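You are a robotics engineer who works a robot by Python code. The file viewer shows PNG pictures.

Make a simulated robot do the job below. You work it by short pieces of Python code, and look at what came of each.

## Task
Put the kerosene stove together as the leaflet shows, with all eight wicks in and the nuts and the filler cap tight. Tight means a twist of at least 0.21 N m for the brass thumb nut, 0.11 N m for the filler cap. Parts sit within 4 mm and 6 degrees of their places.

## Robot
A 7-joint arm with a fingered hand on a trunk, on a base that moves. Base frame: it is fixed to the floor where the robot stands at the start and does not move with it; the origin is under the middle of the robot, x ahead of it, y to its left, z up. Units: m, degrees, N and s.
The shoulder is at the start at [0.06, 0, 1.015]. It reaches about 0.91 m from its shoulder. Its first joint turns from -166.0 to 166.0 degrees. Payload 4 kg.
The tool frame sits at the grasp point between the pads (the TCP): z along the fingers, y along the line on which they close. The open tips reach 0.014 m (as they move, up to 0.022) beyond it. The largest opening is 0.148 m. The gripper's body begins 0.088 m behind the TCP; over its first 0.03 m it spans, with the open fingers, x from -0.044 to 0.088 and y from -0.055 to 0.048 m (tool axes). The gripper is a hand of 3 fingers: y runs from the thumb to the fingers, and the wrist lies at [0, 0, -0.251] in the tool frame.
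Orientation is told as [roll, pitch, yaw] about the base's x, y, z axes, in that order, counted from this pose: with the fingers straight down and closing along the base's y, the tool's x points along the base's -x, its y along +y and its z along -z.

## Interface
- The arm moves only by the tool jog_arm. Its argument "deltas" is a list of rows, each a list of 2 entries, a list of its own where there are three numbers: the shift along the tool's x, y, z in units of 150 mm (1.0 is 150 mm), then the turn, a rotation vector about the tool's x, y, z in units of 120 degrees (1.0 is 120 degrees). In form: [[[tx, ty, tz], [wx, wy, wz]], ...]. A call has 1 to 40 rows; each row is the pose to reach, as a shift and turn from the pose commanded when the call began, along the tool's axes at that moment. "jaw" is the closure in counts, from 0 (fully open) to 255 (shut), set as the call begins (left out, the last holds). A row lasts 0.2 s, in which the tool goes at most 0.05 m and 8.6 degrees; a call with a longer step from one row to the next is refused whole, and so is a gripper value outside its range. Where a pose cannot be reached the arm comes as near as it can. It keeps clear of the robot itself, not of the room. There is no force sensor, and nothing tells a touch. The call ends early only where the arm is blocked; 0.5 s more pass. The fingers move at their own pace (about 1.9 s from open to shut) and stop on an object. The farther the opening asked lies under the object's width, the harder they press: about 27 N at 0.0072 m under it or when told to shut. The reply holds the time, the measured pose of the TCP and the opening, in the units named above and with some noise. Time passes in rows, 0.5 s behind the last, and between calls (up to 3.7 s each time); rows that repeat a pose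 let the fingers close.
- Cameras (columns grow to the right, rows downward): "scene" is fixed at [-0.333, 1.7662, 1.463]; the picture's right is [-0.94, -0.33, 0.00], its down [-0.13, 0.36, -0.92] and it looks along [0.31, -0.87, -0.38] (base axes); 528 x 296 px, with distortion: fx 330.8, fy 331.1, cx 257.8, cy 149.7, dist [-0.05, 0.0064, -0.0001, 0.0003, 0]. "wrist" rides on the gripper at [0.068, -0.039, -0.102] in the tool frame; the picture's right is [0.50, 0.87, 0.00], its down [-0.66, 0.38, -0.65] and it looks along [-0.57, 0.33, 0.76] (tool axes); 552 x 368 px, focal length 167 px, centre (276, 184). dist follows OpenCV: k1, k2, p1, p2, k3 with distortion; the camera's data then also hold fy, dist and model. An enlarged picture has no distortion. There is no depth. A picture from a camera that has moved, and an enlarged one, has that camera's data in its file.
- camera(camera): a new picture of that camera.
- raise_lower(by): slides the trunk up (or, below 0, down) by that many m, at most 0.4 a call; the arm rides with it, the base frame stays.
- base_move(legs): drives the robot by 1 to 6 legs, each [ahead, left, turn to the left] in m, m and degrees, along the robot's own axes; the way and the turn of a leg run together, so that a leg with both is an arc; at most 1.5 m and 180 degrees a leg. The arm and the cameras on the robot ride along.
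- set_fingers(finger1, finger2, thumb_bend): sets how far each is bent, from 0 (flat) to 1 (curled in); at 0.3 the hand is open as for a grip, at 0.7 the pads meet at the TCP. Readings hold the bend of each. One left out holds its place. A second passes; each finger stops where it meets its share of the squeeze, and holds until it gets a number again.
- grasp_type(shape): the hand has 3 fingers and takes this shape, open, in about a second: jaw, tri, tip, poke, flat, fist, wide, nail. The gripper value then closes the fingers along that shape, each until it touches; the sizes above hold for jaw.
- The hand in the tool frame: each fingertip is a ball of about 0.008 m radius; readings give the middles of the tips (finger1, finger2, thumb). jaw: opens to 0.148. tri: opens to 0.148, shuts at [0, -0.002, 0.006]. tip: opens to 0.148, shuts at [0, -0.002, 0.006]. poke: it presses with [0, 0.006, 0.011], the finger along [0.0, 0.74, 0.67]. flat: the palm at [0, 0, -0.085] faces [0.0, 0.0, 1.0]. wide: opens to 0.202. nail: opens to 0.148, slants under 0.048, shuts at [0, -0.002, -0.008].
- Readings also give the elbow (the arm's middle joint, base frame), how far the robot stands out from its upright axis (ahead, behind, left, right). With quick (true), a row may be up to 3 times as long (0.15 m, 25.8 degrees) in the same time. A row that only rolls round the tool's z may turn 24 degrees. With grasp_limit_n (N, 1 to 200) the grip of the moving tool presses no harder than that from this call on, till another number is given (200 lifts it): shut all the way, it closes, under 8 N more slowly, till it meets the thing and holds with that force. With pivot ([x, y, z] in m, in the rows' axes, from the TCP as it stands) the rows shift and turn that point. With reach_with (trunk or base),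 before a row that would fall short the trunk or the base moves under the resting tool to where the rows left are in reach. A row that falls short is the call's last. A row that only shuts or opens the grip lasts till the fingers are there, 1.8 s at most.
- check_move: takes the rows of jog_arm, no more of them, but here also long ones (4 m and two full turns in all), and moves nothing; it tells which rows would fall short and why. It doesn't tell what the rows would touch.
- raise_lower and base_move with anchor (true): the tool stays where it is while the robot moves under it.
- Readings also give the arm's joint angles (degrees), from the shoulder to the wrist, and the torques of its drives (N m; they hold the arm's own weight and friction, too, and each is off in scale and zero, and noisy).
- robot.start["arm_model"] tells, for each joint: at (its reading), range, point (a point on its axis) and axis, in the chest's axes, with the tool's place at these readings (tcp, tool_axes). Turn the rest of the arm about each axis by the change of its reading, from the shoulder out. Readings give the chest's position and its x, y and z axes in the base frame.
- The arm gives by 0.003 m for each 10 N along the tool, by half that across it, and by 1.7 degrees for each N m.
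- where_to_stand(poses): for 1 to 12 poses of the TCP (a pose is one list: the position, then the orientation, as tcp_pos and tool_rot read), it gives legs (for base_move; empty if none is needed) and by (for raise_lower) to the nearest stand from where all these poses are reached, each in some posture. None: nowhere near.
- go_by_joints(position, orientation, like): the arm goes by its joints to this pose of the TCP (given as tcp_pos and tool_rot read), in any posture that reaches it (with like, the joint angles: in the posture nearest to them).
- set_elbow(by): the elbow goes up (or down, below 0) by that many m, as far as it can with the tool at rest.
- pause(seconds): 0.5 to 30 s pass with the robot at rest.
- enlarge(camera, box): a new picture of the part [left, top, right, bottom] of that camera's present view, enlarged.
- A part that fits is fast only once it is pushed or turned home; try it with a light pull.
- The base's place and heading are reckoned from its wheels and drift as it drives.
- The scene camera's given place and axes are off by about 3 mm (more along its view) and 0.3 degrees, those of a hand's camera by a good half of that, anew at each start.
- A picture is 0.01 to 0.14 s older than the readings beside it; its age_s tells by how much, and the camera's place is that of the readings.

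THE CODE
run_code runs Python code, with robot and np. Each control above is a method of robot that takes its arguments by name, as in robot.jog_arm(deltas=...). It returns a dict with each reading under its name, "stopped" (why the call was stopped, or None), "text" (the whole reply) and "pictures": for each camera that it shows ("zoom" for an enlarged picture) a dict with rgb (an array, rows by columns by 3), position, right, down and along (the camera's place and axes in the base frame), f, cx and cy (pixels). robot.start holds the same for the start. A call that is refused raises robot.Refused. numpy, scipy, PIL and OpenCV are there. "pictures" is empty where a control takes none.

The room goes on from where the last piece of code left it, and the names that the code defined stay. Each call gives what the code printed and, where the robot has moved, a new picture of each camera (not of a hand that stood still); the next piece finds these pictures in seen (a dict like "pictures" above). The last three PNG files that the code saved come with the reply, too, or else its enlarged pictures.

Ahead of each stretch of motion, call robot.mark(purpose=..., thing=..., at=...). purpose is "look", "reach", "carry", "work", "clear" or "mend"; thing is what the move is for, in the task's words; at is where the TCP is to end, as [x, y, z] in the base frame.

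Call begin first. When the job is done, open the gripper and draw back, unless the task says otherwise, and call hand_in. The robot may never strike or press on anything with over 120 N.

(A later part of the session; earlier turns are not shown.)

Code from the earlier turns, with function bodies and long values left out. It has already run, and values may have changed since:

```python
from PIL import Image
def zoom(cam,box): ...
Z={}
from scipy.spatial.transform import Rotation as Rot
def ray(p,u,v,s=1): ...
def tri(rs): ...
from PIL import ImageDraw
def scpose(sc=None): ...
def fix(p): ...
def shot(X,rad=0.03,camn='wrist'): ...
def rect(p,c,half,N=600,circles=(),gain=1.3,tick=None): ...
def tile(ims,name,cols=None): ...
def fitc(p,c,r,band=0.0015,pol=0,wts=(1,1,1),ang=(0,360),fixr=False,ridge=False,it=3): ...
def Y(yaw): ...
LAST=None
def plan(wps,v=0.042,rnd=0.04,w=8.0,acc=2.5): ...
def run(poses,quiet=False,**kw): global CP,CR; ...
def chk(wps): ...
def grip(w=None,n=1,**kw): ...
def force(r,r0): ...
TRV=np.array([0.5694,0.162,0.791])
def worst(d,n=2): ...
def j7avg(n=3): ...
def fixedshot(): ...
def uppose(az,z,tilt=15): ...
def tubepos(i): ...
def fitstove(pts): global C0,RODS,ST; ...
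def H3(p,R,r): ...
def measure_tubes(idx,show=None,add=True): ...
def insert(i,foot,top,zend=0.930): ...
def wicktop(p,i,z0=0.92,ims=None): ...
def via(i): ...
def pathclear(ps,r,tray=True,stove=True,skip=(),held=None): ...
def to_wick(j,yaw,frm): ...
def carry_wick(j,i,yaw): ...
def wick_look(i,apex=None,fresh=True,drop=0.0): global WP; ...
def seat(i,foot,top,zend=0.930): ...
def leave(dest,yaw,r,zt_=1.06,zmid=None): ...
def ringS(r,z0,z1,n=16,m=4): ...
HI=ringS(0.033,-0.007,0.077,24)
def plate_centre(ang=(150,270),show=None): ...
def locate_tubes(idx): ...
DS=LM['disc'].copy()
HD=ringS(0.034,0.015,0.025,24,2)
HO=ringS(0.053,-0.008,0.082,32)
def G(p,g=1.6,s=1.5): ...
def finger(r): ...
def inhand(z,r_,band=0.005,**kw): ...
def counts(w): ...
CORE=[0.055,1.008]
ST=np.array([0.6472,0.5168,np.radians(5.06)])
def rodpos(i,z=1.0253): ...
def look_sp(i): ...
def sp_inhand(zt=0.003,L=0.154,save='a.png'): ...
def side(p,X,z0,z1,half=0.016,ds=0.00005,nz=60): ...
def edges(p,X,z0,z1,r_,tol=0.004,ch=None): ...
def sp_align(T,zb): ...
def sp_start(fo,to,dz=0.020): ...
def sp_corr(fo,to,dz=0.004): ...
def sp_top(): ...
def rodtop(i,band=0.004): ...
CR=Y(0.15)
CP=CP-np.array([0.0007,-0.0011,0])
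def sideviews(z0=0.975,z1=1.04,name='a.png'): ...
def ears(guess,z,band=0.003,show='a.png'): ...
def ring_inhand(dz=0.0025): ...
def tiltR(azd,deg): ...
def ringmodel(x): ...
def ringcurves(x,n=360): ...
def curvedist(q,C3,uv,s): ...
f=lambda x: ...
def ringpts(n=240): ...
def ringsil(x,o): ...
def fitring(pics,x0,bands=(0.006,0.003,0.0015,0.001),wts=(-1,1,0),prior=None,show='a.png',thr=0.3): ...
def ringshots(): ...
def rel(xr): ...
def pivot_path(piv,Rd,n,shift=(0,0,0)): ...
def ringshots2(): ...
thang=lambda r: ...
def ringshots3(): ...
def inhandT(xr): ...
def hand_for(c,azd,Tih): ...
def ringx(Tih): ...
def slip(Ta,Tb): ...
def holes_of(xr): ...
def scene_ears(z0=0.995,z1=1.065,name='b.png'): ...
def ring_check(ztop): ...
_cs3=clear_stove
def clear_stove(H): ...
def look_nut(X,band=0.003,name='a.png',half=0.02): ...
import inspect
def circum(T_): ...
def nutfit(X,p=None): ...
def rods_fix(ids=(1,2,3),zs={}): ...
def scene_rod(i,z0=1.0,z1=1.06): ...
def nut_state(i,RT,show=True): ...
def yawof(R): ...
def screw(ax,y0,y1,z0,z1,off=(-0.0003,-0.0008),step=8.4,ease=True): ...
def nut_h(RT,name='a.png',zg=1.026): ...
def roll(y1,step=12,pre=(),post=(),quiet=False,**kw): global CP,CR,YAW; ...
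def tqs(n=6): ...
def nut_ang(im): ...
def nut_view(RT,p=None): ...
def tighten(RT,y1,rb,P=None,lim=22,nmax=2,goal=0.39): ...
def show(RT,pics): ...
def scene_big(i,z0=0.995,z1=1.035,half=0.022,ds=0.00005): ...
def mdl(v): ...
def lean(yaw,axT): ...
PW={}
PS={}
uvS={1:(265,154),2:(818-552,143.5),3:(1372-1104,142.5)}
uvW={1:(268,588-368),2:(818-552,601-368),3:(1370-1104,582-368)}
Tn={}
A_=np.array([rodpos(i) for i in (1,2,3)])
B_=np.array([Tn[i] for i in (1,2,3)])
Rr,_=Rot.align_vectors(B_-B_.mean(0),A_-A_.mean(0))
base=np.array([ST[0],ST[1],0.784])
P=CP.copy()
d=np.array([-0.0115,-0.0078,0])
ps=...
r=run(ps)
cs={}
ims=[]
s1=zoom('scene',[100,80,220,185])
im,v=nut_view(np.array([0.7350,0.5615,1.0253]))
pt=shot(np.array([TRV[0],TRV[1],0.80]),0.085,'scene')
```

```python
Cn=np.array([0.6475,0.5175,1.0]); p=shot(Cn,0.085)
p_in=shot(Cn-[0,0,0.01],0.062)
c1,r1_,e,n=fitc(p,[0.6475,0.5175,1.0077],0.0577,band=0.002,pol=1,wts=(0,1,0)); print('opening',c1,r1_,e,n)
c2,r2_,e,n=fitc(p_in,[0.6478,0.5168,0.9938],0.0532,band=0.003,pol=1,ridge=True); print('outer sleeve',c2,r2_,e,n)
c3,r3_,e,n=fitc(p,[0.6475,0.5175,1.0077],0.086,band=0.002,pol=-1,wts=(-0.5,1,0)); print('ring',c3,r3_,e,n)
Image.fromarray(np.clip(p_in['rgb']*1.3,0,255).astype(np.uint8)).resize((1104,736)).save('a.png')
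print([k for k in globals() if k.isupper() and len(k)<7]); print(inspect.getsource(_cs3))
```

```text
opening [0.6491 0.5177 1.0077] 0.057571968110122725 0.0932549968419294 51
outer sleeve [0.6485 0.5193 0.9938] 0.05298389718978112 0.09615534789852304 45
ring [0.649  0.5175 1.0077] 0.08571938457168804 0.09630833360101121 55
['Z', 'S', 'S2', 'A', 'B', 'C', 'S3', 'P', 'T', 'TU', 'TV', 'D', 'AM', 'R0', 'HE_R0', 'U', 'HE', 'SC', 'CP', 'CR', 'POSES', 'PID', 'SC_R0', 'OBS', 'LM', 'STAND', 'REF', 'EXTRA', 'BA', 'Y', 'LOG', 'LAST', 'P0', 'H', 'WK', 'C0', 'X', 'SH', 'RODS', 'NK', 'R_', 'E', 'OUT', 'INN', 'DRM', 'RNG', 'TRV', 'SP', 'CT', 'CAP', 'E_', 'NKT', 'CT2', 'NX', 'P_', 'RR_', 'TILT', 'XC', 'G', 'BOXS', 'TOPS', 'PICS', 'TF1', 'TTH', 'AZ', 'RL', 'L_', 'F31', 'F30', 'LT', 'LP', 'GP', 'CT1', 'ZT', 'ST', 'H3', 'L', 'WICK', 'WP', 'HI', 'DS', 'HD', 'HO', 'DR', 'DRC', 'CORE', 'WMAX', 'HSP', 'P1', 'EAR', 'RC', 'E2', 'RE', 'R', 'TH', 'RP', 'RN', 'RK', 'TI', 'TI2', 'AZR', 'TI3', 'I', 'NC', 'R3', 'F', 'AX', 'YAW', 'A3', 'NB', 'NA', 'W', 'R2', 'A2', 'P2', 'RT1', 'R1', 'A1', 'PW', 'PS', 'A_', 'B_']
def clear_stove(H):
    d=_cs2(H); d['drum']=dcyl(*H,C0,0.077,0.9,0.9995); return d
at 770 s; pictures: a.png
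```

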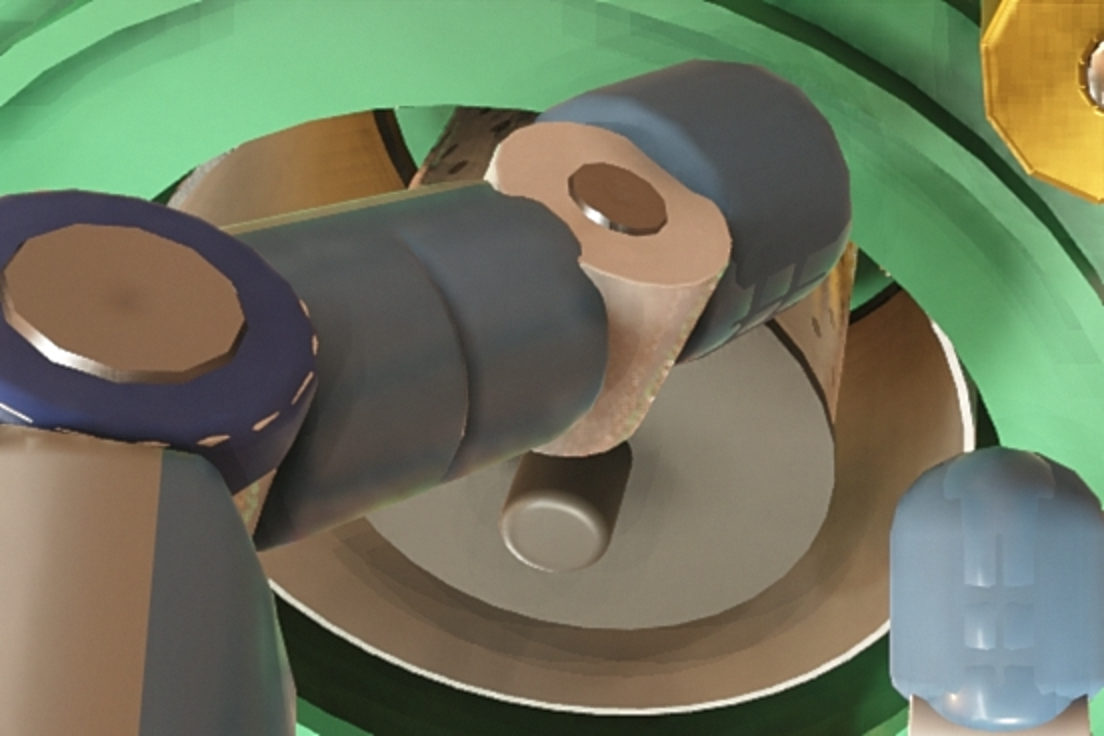

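```python
print('DS',DS,'HD',HD,'HI',HI,'HO',HO,'CORE',CORE)
Tv=np.array([TRV[0],TRV[1],0.853])
wps=[(np.array([0.70,0.52,1.085]),Y(-133),0.025),(np.array([0.60,0.27,1.07]),Y(-112)),(np.array([0.572,0.17,0.96]),Y(-100)),(Tv,Y(-98),0.03)]
ps=plan(wps,rnd=0.06); print(len(ps),pathclear(ps[3:],0.082,held=(np.zeros((0,3)),np.zeros(0))),pathclear(ps[:4],0.06,held=(np.zeros((0,3)),np.zeros(0))),chk(wps))
for P_,R_ in ps[:8]: print(np.round(P_,3),worst(clear_stove(H3(P_,R_,0.082)),2))
```

```text
0.049 ],
       [-0.0085, -0.0319,  0.077 ],
       [-0.    , -0.033 , -0.007 ],
       [-0.    , -0.033 ,  0.021 ],
       [-0.    , -0.033 ,  0.049 ],
       [-0.    , -0.033 ,  0.077 ],
       [ 0.0085, -0.0319, -0.007 ],
       [ 0.0085, -0.0319,  0.021 ],
       [ 0.0085, -0.0319,  0.049 ],
       [ 0.0085, -0.0319,  0.077 ],
       [ 0.0165, -0.0286, -0.007 ],
       [ 0.0165, -0.0286,  0.021 ],
       [ 0.0165, -0.0286,  0.049 ],
       [ 0.0165, -0.0286,  0.077 ],
       [ 0.0233, -0.0233, -0.007 ],
       [ 0.0233, -0.0233,  0.021 ],
       [ 0.0233, -0.0233,  0.049 ],
       [ 0.0233, -0.0233,  0.077 ],
       [ 0.0286, -0.0165, -0.007 ],
       [ 0.0286, -0.0165,  0.021 ],
       [ 0.0286, -0.0165,  0.049 ],
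       [ 0.0286, -0.0165,  0.077 ],
       [ 0.0319, -0.0085, -0.007 ],
       [ 0.0319, -0.0085,  0.021 ],
       [ 0.0319, -0.0085,  0.049 ],
       [ 0.0319, -0.0085,  0.077 ]]), array([0.002, 0.002, 0.002, 0.002, 0.002, 0.002, 0.002, 0.002, 0.002, 0.002, 0.002, 0.002, 0.002, 0.002, 0.002, 0.002, 0.002, 0.002, 0.002, 0.002,
       0.002, 0.002, 0.002, 0.002, 0.002, 0.002, 0.002, 0.002, 0.002, 0.002, 0.002, 0.002, 0.002, 0.002, 0.002, 0.002, 0.002, 0.002, 0.002, 0.002,
       0.002, 0.002, 0.002, 0.002, 0.002, 0.002, 0.002, 0.002, 0.002, 0.002, 0.002, 0.002, 0.002, 0.002, 0.002, 0.002, 0.002, 0.002, 0.002, 0.002,
       0.002, 0.002, 0.002, 0.002, 0.002, 0.002, 0.002, 0.002, 0.002, 0.002, 0.002, 0.002, 0.002, 0.002, 0.002, 0.002, 0.002, 0.002, 0.002, 0.002,
       0.002, 0.002, 0.002, 0.002, 0.002, 0.002, 0.002, 0.002, 0.002, 0.002, 0.002, 0.002, 0.002, 0.002, 0.002, 0.002])) HO (array([[ 0.053 ,  0.    , -0.008 ],
       [ 0.053 ,  0.    ,  0.022 ],
       [ 0.053 ,  0.    ,  0.052 ],
       [ 0.053 ,  0.    ,  0.082 ],
       [ 0.052 ,  0.0103, -0.008 ],
       [ 0.052 ,  0.0103,  0.022 ],
       [ 0.052 ,  0.0103,  0.052 ],
       [ 0.052 ,  0.0103,  0.082 ],
       [ 0.049 ,  0.0203, -0.008 ],
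       [ 0.049 ,  0.0203,  0.022 ],
       [ 0.049 ,  0.0203,  0.052 ],
       [ 0.049 ,  0.0203,  0.082 ],
       [ 0.0441,  0.0294, -0.008 ],
       [ 0.0441,  0.0294,  0.022 ],
       [ 0.0441,  0.0294,  0.052 ],
       [ 0.0441,  0.0294,  0.082 ],
       [ 0.0375,  0.0375, -0.008 ],
       [ 0.0375,  0.0375,  0.022 ],
       [ 0.0375,  0.0375,  0.052 ],
       [ 0.0375,  0.0375,  0.082 ],
       [ 0.0294,  0.0441, -0.008 ],
       [ 0.0294,  0.0441,  0.022 ],
       [ 0.0294,  0.0441,  0.052 ],
       [ 0.0294,  0.0441,  0.082 ],
       [ 0.0203,  0.049 , -0.008 ],
       [ 0.0203,  0.049 ,  0.022 ],
       [ 0.0203,  0.049 ,  0.052 ],
       [ 0.0203,  0.049 ,  0.082 ],
       [ 0.0103,  0.052 , -0.008 ],
       [ 0.0103,  0.052 ,  0.022 ],
       [ 0.0103,  0.052 ,  0.052 ],
       [ 0.0103,  0.052 ,  0.082 ],
       [ 0.    ,  0.053 , -0.008 ],
       [ 0.    ,  0.053 ,  0.022 ],
       [ 0.    ,  0.053 ,  0.052 ],
       [ 0.    ,  0.053 ,  0.082 ],
       [-0.0103,  0.052 , -0.008 ],
       [-0.0103,  0.052 ,  0.022 ],
       [-0.0103,  0.052 ,  0.052 ],
       [-0.0103,  0.052 ,  0.082 ],
       [-0.0203,  0.049 , -0.008 ],
       [-0.0203,  0.049 ,  0.022 ],
       [-0.0203,  0.049 ,  0.052 ],
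       [-0.0203,  0.049 ,  0.082 ],
       [-0.0294,  0.0441, -0.008 ],
       [-0.0294,  0.0441,  0.022 ],
       [-0.0294,  0.0441,  0.052 ],
       [-0.0294,  0.0441,  0.082 ],
       [-0.0375,  0.0375, -0.008 ],
       [-0.0375,  0.0375,  0.022 ],
       [-0.0375,  0.0375,  0.052 ],
       [-0.0375,  0.0375,  0.082 ],
       [-0.0441,  0.0294, -0.008 ],
       [-0.0441,  0.0294,  0.022 ],
       [-0.0441,  0.0294,  0.052 ],
       [-0.0441,  0.0294,  0.082 ],
       [-0.049 ,  0.0203, -0.008 ],
       [-0.049 ,  0.0203,  0.022 ],
       [-0.049 ,  0.0203,  0.052 ],
       [-0.049 ,  0.0203,  0.082 ],
       [-0.052 ,  0.0103, -0.008 ],
       [-0.052 ,  0.0103,  0.022 ],
       [-0.052 ,  0.0103,  0.052 ],
       [-0.052 ,  0.0103,  0.082 ],
       [-0.053 ,  0.    , -0.008 ],
       [-0.053 ,  0.    ,  0.022 ],
       [-0.053 ,  0.    ,  0.052 ],
       [-0.053 ,  0.    ,  0.082 ],
       [-0.052 , -0.0103, -0.008 ],
       [-0.052 , -0.0103,  0.022 ],
       [-0.052 , -0.0103,  0.052 ],
       [-0.052 , -0.0103,  0.082 ],
       [-0.049 , -0.0203, -0.008 ],
       [-0.049 , -0.0203,  0.022 ],
       [-0.049 , -0.0203,  0.052 ],
       [-0.049 , -0.0203,  0.082 ],
       [-0.0441, -0.0294, -0.008 ],
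       [-0.0441, -0.0294,  0.022 ],
       [-0.0441, -0.0294,  0.052 ],
       [-0.0441, -0.0294,  0.082 ],
       [-0.0375, -0.0375, -0.008 ],
       [-0.0375, -0.0375,  0.022 ],
       [-0.0375, -0.0375,  0.052 ],
       [-0.0375, -0.0375,  0.082 ],
       [-0.0294, -0.0441, -0.008 ],
       [-0.0294, -0.0441,  0.022 ],
       [-0.0294, -0.0441,  0.052 ],
       [-0.0294, -0.0441,  0.082 ],
       [-0.0203, -0.049 , -0.008 ],
       [-0.0203, -0.049 ,  0.022 ],
       [-0.0203, -0.049 ,  0.052 ],
       [-0.0203, -0.049 ,  0.082 ],
       [-0.0103, -0.052 , -0.008 ],
       [-0.0103, -0.052 ,  0.022 ],
       [-0.0103, -0.052 ,  0.052 ],
       [-0.0103, -0.052 ,  0.082 ],
       [-0.    , -0.053 , -0.008 ],
       [-0.    , -0.053 ,  0.022 ],
       [-0.    , -0.053 ,  0.052 ],
       [-0.    , -0.053 ,  0.082 ],
       [ 0.0103, -0.052 , -0.008 ],
       [ 0.0103, -0.052 ,  0.022 ],
       [ 0.0103, -0.052 ,  0.052 ],
       [ 0.0103, -0.052 ,  0.082 ],
       [ 0.0203, -0.049 , -0.008 ],
       [ 0.0203, -0.049 ,  0.022 ],
       [ 0.0203, -0.049 ,  0.052 ],
       [ 0.0203, -0.049 ,  0.082 ],
       [ 0.0294, -0.0441, -0.008 ],
       [ 0.0294, -0.0441,  0.022 ],
       [ 0.0294, -0.0441,  0.052 ],
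       [ 0.0294, -0.0441,  0.082 ],
       [ 0.0375, -0.0375, -0.008 ],
       [ 0.0375, -0.0375,  0.022 ],
       [ 0.0375, -0.0375,  0.052 ],
       [ 0.0375, -0.0375,  0.082 ],
       [ 0.0441, -0.0294, -0.008 ],
       [ 0.0441, -0.0294,  0.022 ],
       [ 0.0441, -0.0294,  0.052 ],
       [ 0.0441, -0.0294,  0.082 ],
       [ 0.049 , -0.0203, -0.008 ],
       [ 0.049 , -0.0203,  0.022 ],
       [ 0.049 , -0.0203,  0.052 ],
       [ 0.049 , -0.0203,  0.082 ],
       [ 0.052 , -0.0103, -0.008 ],
       [ 0.052 , -0.0103,  0.022 ],
       [ 0.052 , -0.0103,  0.052 ],
       [ 0.052 , -0.0103,  0.082 ]]), array([0.002, 0.002, 0.002, 0.002, 0.002, 0.002, 0.002, 0.002, 0.002, 0.002, 0.002, 0.002, 0.002, 0.002, 0.002, 0.002, 0.002, 0.002, 0.002, 0.002,
       0.002, 0.002, 0.002, 0.002, 0.002, 0.002, 0.002, 0.002, 0.002, 0.002, 0.002, 0.002, 0.002, 0.002, 0.002, 0.002, 0.002, 0.002, 0.002, 0.002,
       0.002, 0.002, 0.002, 0.002, 0.002, 0.002, 0.002, 0.002, 0.002, 0.002, 0.002, 0.002, 0.002, 0.002, 0.002, 0.002, 0.002, 0.002, 0.002, 0.002,
       0.002, 0.002, 0.002, 0.002, 0.002, 0.002, 0.002, 0.002, 0.002, 0.002, 0.002, 0.002, 0.002, 0.002, 0.002, 0.002, 0.002, 0.002, 0.002, 0.002,
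       0.002, 0.002, 0.002, 0.002, 0.002, 0.002, 0.002, 0.002, 0.002, 0.002, 0.002, 0.002, 0.002, 0.002, 0.002, 0.002, 0.002, 0.002, 0.002, 0.002,
       0.002, 0.002, 0.002, 0.002, 0.002, 0.002, 0.002, 0.002, 0.002, 0.002, 0.002, 0.002, 0.002, 0.002, 0.002, 0.002, 0.002, 0.002, 0.002, 0.002,
       0.002, 0.002, 0.002, 0.002, 0.002, 0.002, 0.002, 0.002])) CORE [0.055, 1.008]
18 (30.0, 'trivet') (29.5, 'ring') every row is in reach
fingertips at the last pose, as now bent (base frame): [[0.583, 0.179, 0.849], [0.577, 0.14, 0.849], [0.547, 0.164, 0.849]]
[0.718 0.549 1.058] [('ring', np.float64(29.5)), ('wall', np.float64(31.1))]
[0.708 0.533 1.072] [('wall', np.float64(43.4)), ('ring', np.float64(43.9))]
[0.698 0.514 1.082] [('rods', np.float64(51.6)), ('ring', np.float64(53.4))]
[0.685 0.484 1.083] [('rods', np.float64(47.8)), ('ring', np.float64(54.3))]
[0.671 0.447 1.081] [('ring', np.float64(52.1)), ('core', np.float64(57.1))]
[0.656 0.41  1.078] [('ring', np.float64(50.5)), ('core', np.float64(61.5))]
[0.642 0.374 1.076] [('ring', np.float64(62.5)), ('rods', np.float64(69.6))]
[0.627 0.337 1.074] [('rods', np.float64(64.0)), ('ring', np.float64(74.1))]
at 770 s; pictures: scene, wrist
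```

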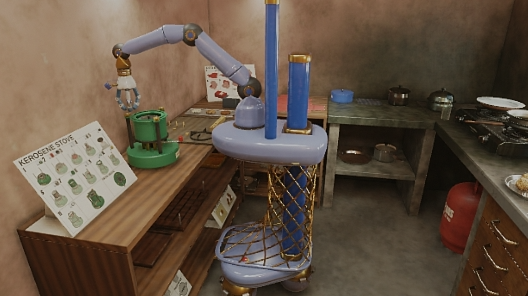

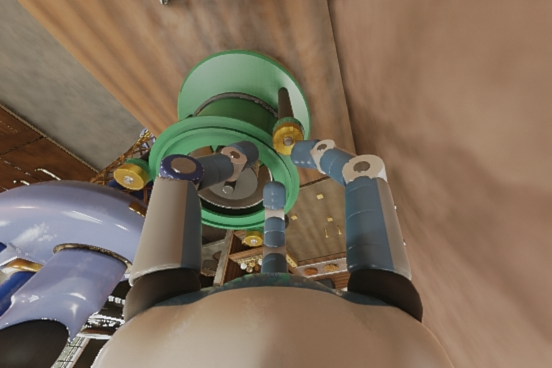

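```python
robot.mark(purpose='reach',thing='trivet',at=[float(TRV[0]),float(TRV[1]),0.801])
r0=run(ps,jaw=0); YAW=-98.0; print(r0['fingertips'])
pT=shot(np.array([TRV[0],TRV[1],0.80]),0.095); Z['triv2']=pT
X=np.array([TRV[0],TRV[1],0.792])
rect(pT,X,0.11,N=1100,circles=[(*X[:2],0.072),(*X[:2],0.062),(*X[:2],0.0915)],gain=1.6,tick=0.005).save('a.png')
ps_=shot(np.array([TRV[0],TRV[1],0.825]),0.09,'scene'); Image.fromarray(np.clip(ps_['rgb']*1.4,0,255).astype(np.uint8)).resize((1584,888)).save('b.png')
```

```text
pid 345 rows 18 t 774.4 CP [0.5694 0.162  0.853 ] err [-0.7 -1.5  1.1] [-0.3  0.3 -0.4] w 0.148 q [37.1, 40.0, -0.8, 111.2, 0.3, 29.0, -20.9] tq [0.37, -10.4, 0.98, -5.31, 0.16, 0.09, -0.01] trunk 0.019
[[0.0708, 0.0419, 0.0058], [-0.0714, 0.0407, 0.0058], [0.0003, -0.0819, 0.0055]]
at 774 s; pictures: scene, wrist, a.png, b.png
```

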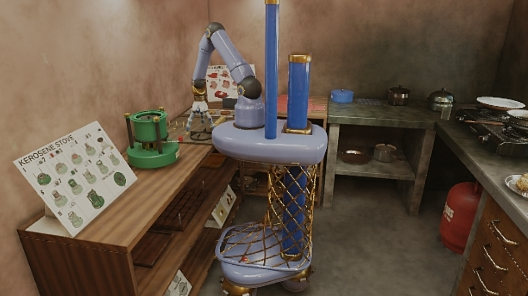

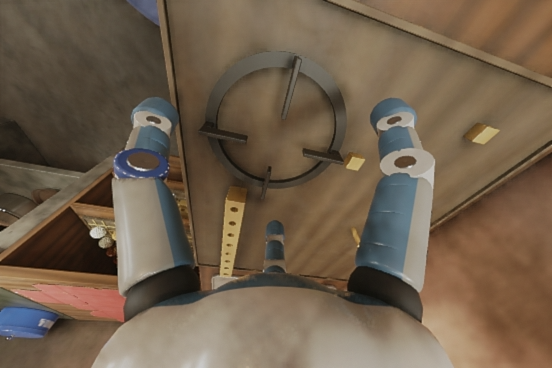

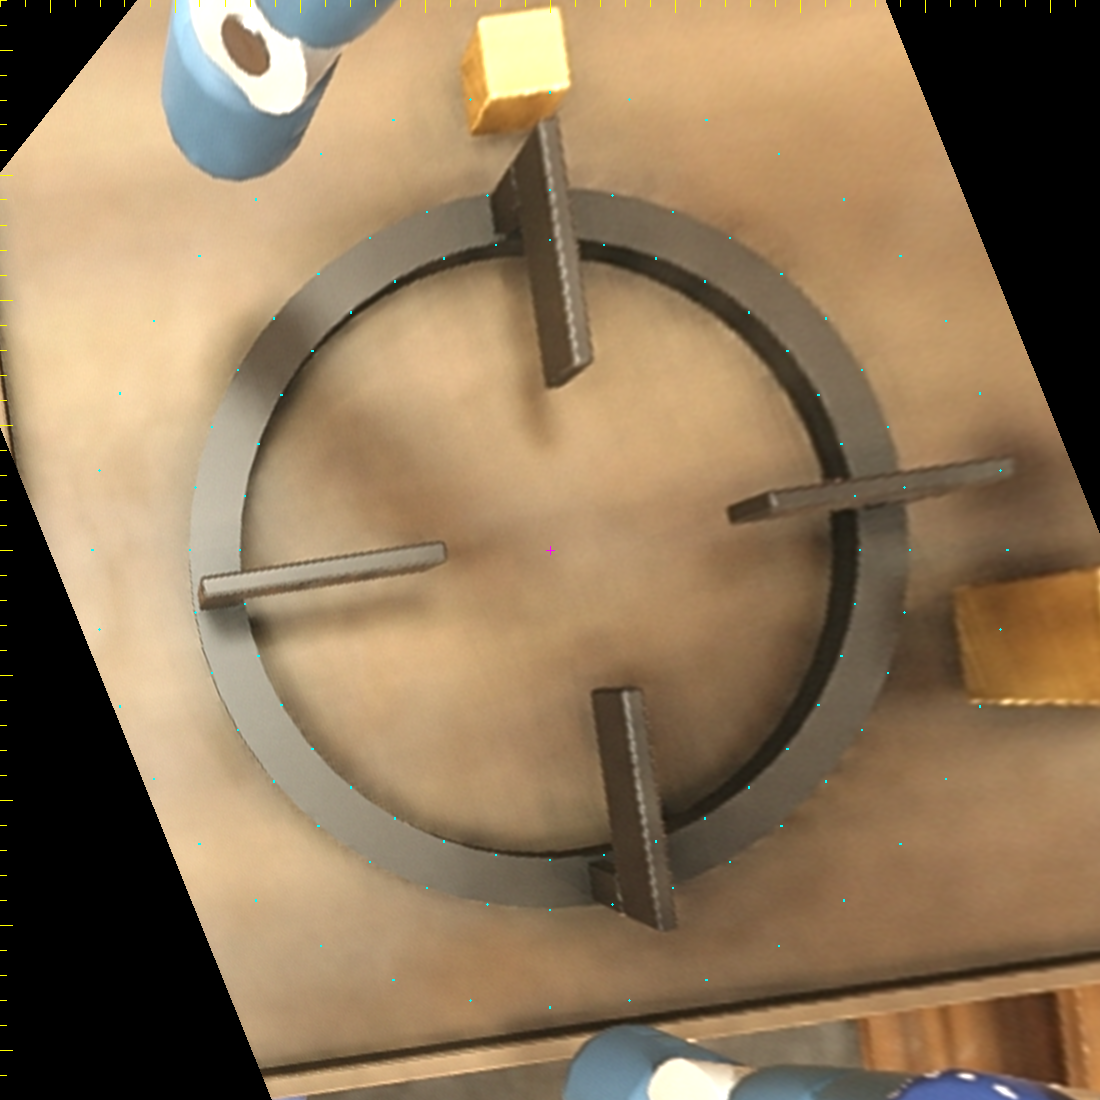

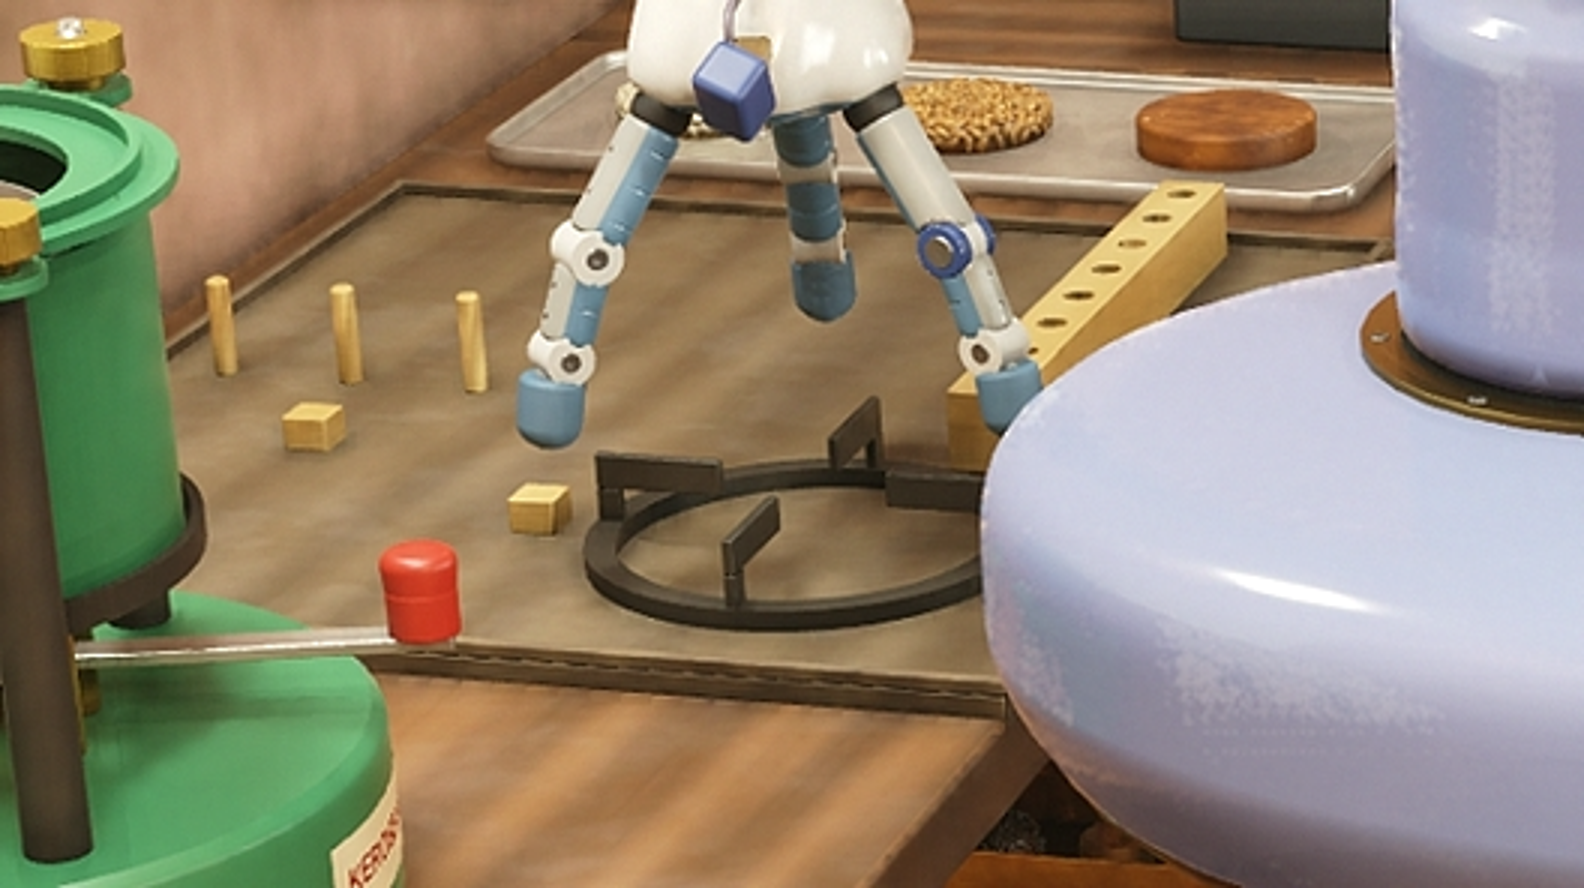

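```python
co,ro,e,n=fitc(pT,X,0.072,band=0.002,pol=1,wts=(1,0,0)); print('outer',co,ro,e,n)
ci,ri,e,n=fitc(pT,X,0.062,band=0.001,pol=-1,wts=(1,0,0),ang=(60,170)); print('inner',ci,ri,e,n)
def scene_side(X,z0,z1,half=0.025,ds=0.0001,g=1.6):
    s_=shot(np.array([X[0],X[1],(z0+z1)/2]),0.02,'scene'); I,s,z,e=side(s_,X,z0,z1,half=half,ds=ds,nz=int((z1-z0)/ds)); im=Image.fromarray(np.clip(I*g,0,255).astype(np.uint8)); d=ImageDraw.Draw(im)
    for zz in np.arange(z0,z1,0.005): y=(z1-zz)/ds; d.line([0,y,12,y],fill=(255,255,0)); d.text((14,y-5),'%.3f'%zz,fill=(255,255,0))
    for y in range(0,im.height,10): d.line([im.width/2,y,im.width/2,y+2],fill=(255,0,255))
    return im
a=np.radians(52); f1=CP+0.082*np.array([np.cos(a),np.sin(a),0])
o,_=scpose(); dv=(o-co)[:2]; dv/=np.linalg.norm(dv); fr=co+0.072*np.array([*dv,0]); print(np.degrees(np.arctan2(dv[1],dv[0])))
tile([scene_side(f1,0.825,0.875),scene_side(fr,0.775,0.825)],'a.png')
rect(pT,np.array([*co[:2],0.815]),0.085,N=1020,gain=1.6,tick=0.005,circles=[(*co[:2],0.03),(*co[:2],0.072)]).save('b.png')
```

```text
outer [0.5697 0.1623 0.792 ] 0.07202819409009274 0.21958192549811906 59
inner [0.5692 0.1617 0.792 ] 0.0607791508044819 0.11856118309843539 62
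119.3619460256334
at 774 s; pictures: a.png, b.png
```

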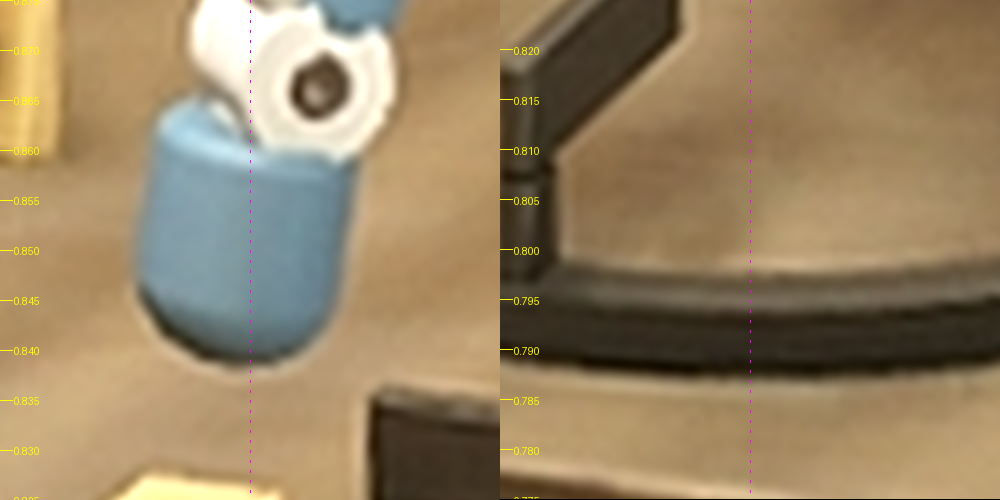

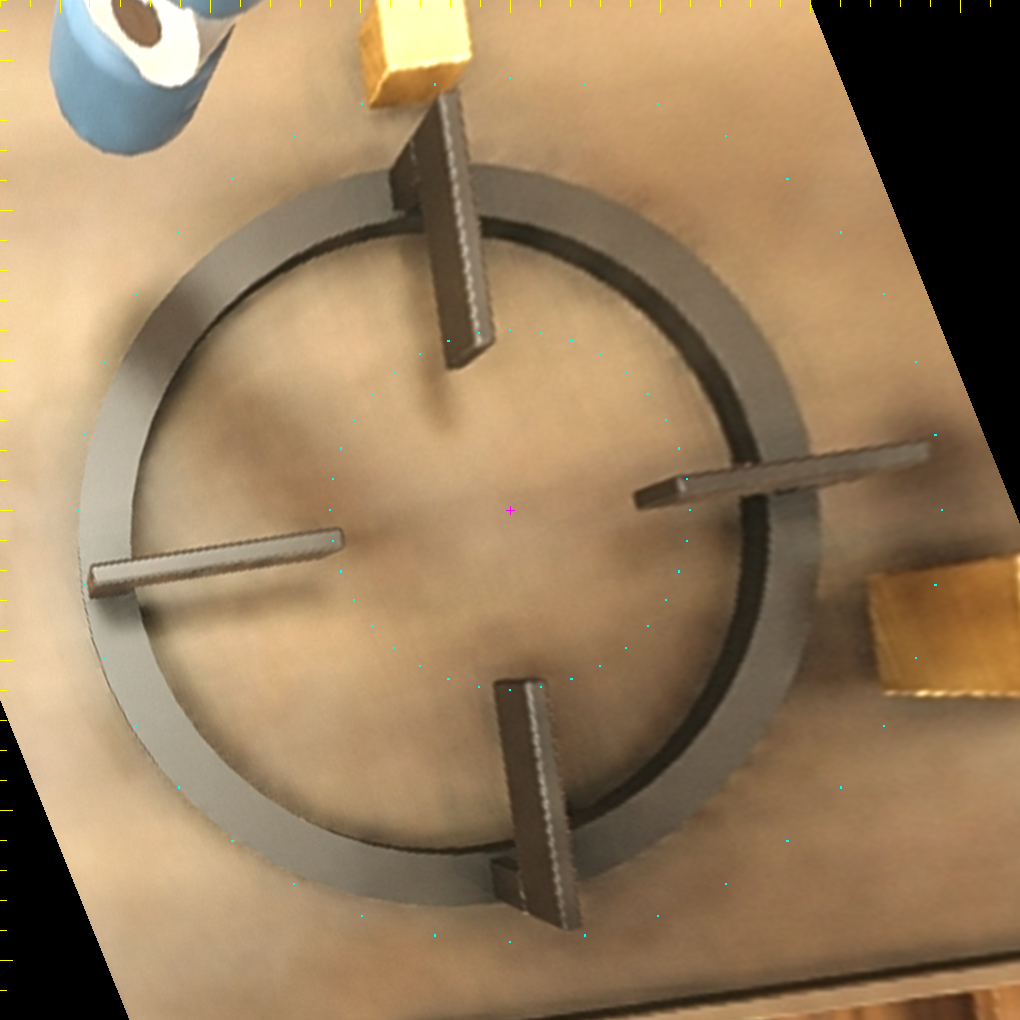

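```python
P=np.array([0.5695,0.1628,0.8012])
r1=run(plan([(P+[0,0,0.012],CR,0.016),(P,CR,0.004)])); print(np.round(force(r1,r0),1),r1['fingertips'])
pT=shot(np.array([*P[:2],0.795]),0.095); X=np.array([*P[:2],0.7935])
co,ro,e,n=fitc(pT,X,0.072,band=0.002,pol=1,wts=(1,0,0)); print('outer',co,ro,e,n)
rect(pT,X,0.11,N=900,circles=[(*X[:2],0.072)],gain=1.6,tick=0.005).save('a.png')
f1=CP+0.082*np.array([np.cos(a),np.sin(a),0]); scene_side(f1,0.775,0.825).save('b.png')
```

```text
pid 346 rows 8 t 776.4 CP [0.5695 0.1628 0.8012] err [ 0.  -2.1  0.5] [-0.3  0.2  0.2] w 0.148 q [37.1, 47.6, -0.6, 109.6, 0.3, 23.0, -21.1] tq [0.38, -11.25, 1.3, -4.44, 0.17, 0.1, 0.01] trunk 0.019
[ 0.1 -0.4 -0.4] [[0.0708, 0.0419, 0.0058], [-0.0714, 0.0407, 0.0058], [0.0003, -0.0819, 0.0055]]
outer [0.5686 0.1629 0.7935] 0.07156321692639425 0.16967855943109122 50
at 776 s; pictures: scene, wrist, a.png, b.png
```

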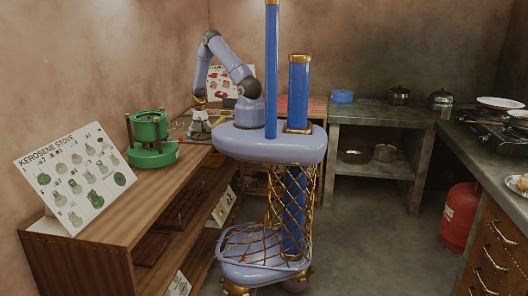

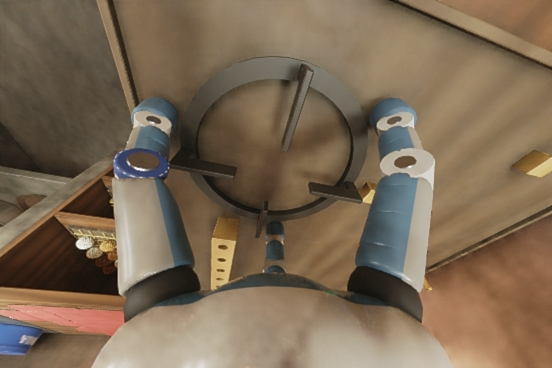

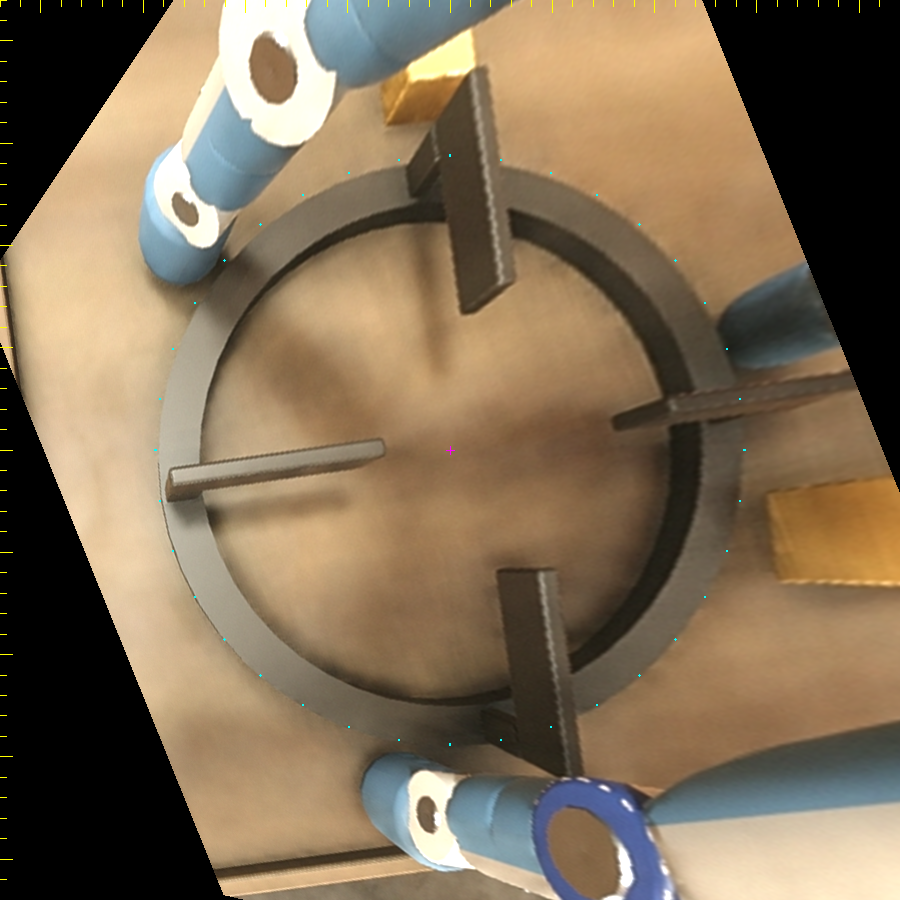

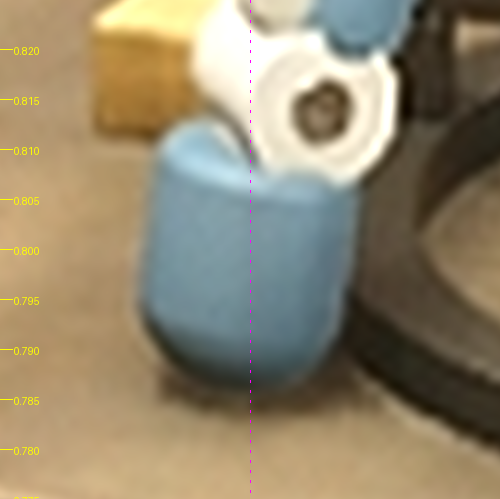

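```python
P=np.array([0.5688,0.1628,0.8001])
r2=run([(P,CR)]); print(np.round(force(r2,r1),1))
r3=grip(jaw=255,grasp_limit_n=12); print(np.round(force(r3,r1),1),r3['fingertips'])
def triv_in(z=-0.007,name=None):
    X=CP+[0,0,z]; p=shot(X,0.09)
    co,ro,e,n=fitc(p,X,0.0715,band=0.004,pol=1,wts=(1,0,0)); o=fix(p)['position']; c2=o+(co-o)*0.0716/ro
    print('trivet',np.round((co-CP)*1e3,1),round(ro,5),round(e,2),n,'scaled',np.round((c2-CP)*1e3,1))
    if name: rect(p,X,0.1,N=800,circles=[(*co[:2],ro)],gain=1.6,tick=0.005).save(name)
    return p,c2
triv_in(); f1=CP+0.08*np.array([np.cos(a),np.sin(a),0]); i0=scene_side(f1,0.775,0.825)
robot.mark(purpose='carry',thing='trivet',at=[0.649,0.5175,1.027])
r4=run(plan([(CP+[0,0,0.016],CR,0.005)])); print(np.round(force(r4,r1),1),r4['fingertips'])
triv_in(name='a.png'); tile([i0,scene_side(f1,0.79,0.84),scene_side(fr,0.78,0.83)],'b.png')
```

```text
pid 347 rows 1 t 776.9 CP [0.5688 0.1628 0.8001] err [-1.5 -1.3  1.2] [-0.2  0.1  0.2] w 0.148 q [37.3, 47.6, -0.5, 109.7, 0.3, 22.8, -21.2] tq [0.6, -11.16, 0.8, -3.71, 0.15, 0.13, 0.02] trunk 0.019
[0.5 0.4 1. ]
pid 348 rows 1 t 777.6 CP [0.5688 0.1628 0.8001] err [-1.9 -1.4  0.9] [-0.3  0.1  0.2] w 0.1397 q [37.2, 47.7, -0.6, 109.7, 0.2, 22.7, -21.2] tq [0.07, -10.81, 1.39, -4.64, 0.16, 0.23, 0.0] trunk 0.019
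[ 0.2 -0.4 -0.2] [[0.0689, 0.0397, 0.0053], [-0.0672, 0.0388, 0.0058], [-0.0006, -0.0765, 0.0055]]
trivet [ 0.2  0.2 -7. ] 0.0718 0.16 53 scaled [ 0.1  0.4 -6.7]
pid 349 rows 5 t 779.1 CP [0.5688 0.1628 0.8161] err [-0.7 -1.6  1.7] [-0.3  0.2  0.2] w 0.1322 q [37.1, 45.2, -0.6, 110.4, 0.2, 24.5, -21.1] tq [0.0, -11.3, 0.87, -4.44, 0.15, 0.08, 0.06] trunk 0.019
[ 0.   0.2 -0. ] [[0.0488, 0.0281, 0.01], [-0.049, 0.0293, 0.0113], [-0.0002, -0.0639, 0.0091]]
trivet [-0.1 -1.8 -7. ] 0.07131 0.52 16 scaled [ 0.1 -2.1 -7.5]
at 780 s; pictures: scene, wrist, a.png, b.png
```

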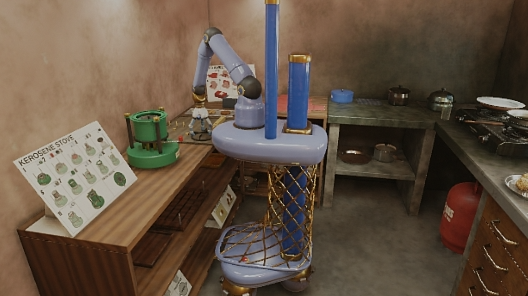

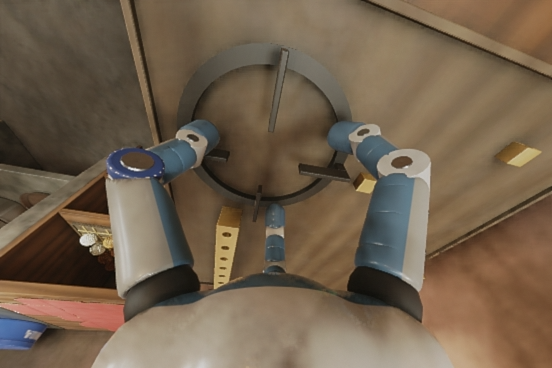

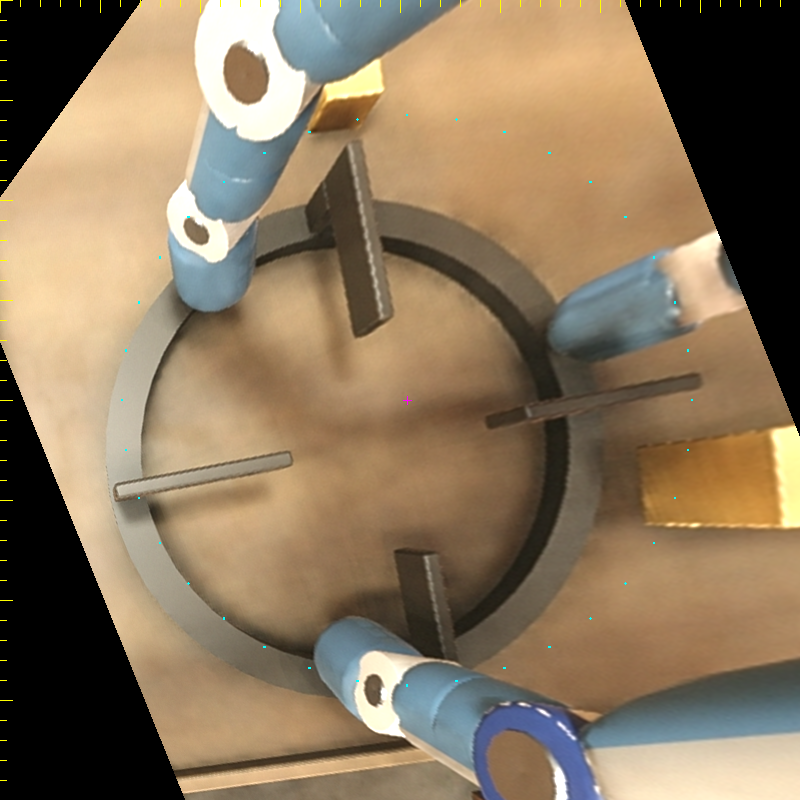

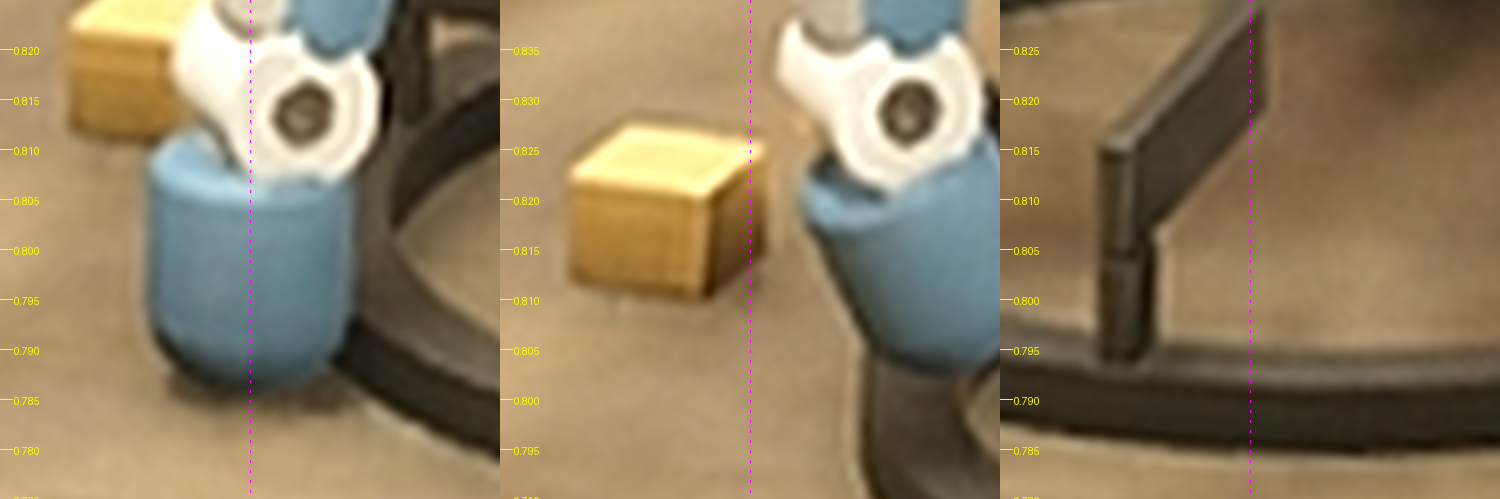

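```python
w_=robot.camera(camera='wrist')['pictures']['wrist']; Image.fromarray(np.clip(w_['rgb']*1.4,0,255).astype(np.uint8)).resize((1104,736)).save('a.png')
ps_=shot(np.array([TRV[0],TRV[1],0.815]),0.09,'scene'); Image.fromarray(np.clip(ps_['rgb']*1.4,0,255).astype(np.uint8)).resize((1056,592)).save('b.png')
```

```text
at 783 s; pictures: a.png, b.png
```

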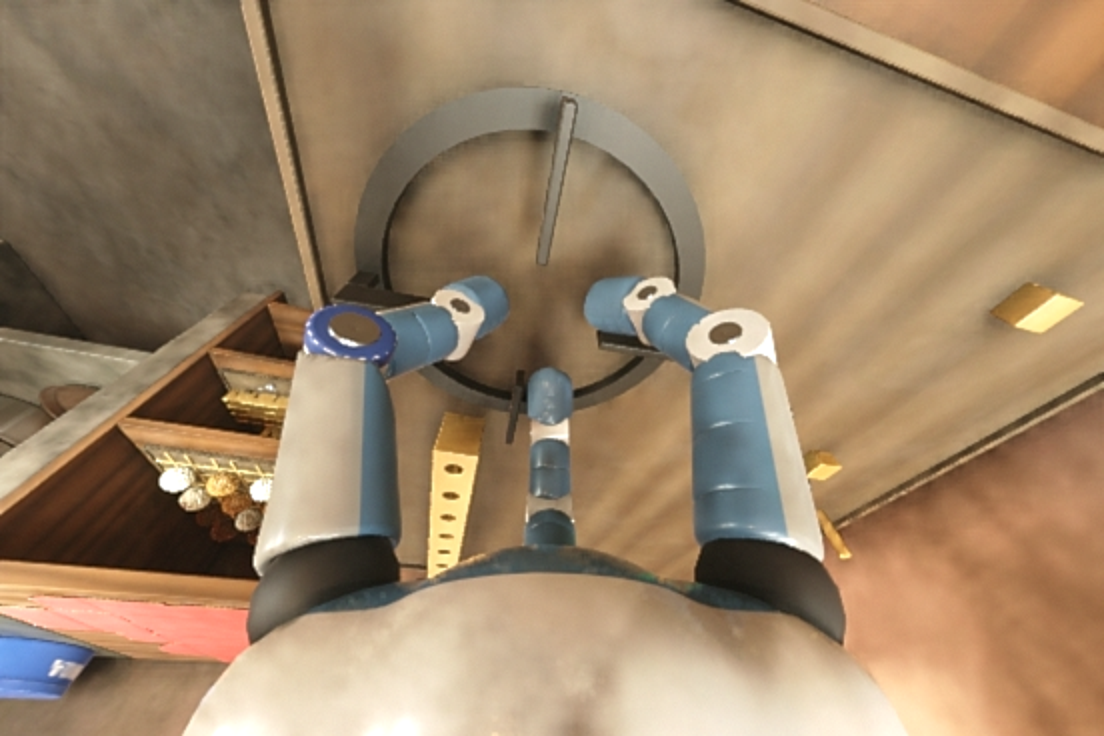

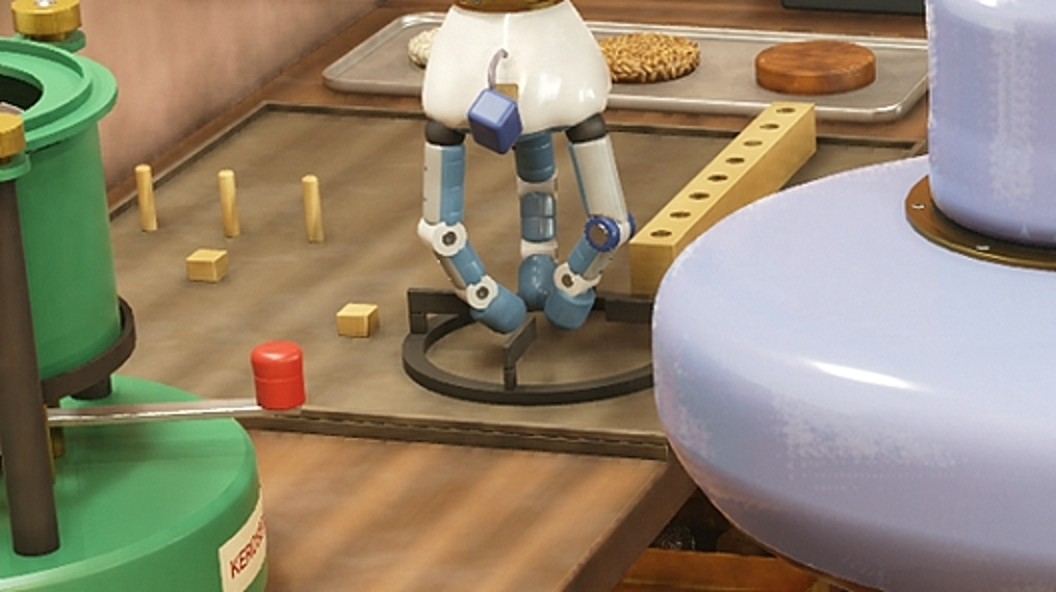

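```python
robot.mark(purpose='mend',thing='trivet',at=[0.54,0.16,0.816])
r=run(plan([(CP+[0,0,0.024],CR,0.012)]),w=0.036)
def triv_fit(C,zr,p=None,name=None,band=0.004):
    X=np.array([C[0],C[1],zr])
    if p is None: p=shot(X,0.09)
    co,ro,e,n=fitc(p,X,0.0715,band=band,pol=1,wts=(1,0,0)); co,ro,e,n=fitc(p,co,ro,band=0.0012,pol=1,wts=(1,0,0)); o=fix(p)['position']; c2=o+(co-o)*0.0716/ro
    print('trivet',np.round(co,4),round(ro,5),round(e,2),n,'scaled',np.round(c2,4))
    if name: rect(p,co+[0,0,0.0213],0.085,N=1020,circles=[(*co[:2],0.03),(*co[:2],0.0715)],gain=1.6,tick=0.005).save(name)
    return p,co,c2
p,co,c2=triv_fit([0.563,0.163],0.7935,name='a.png',band=0.007)
```

```text
pid 350 rows 4 t 784.3 CP [0.5688 0.1628 0.8401] err [-0.5 -0.4  1.2] [-0.3  0.2  0.2] w 0.0351 q [37.1, 41.7, -0.7, 111.4, 0.2, 27.1, -21.1] tq [-0.23, -10.75, 1.09, -5.16, 0.15, 0.18, 0.09] trunk 0.019
trivet [0.5602 0.1643 0.7935] 0.07139 0.14 44 scaled [0.5603 0.1641 0.7931]
at 784 s; pictures: scene, wrist, a.png
```

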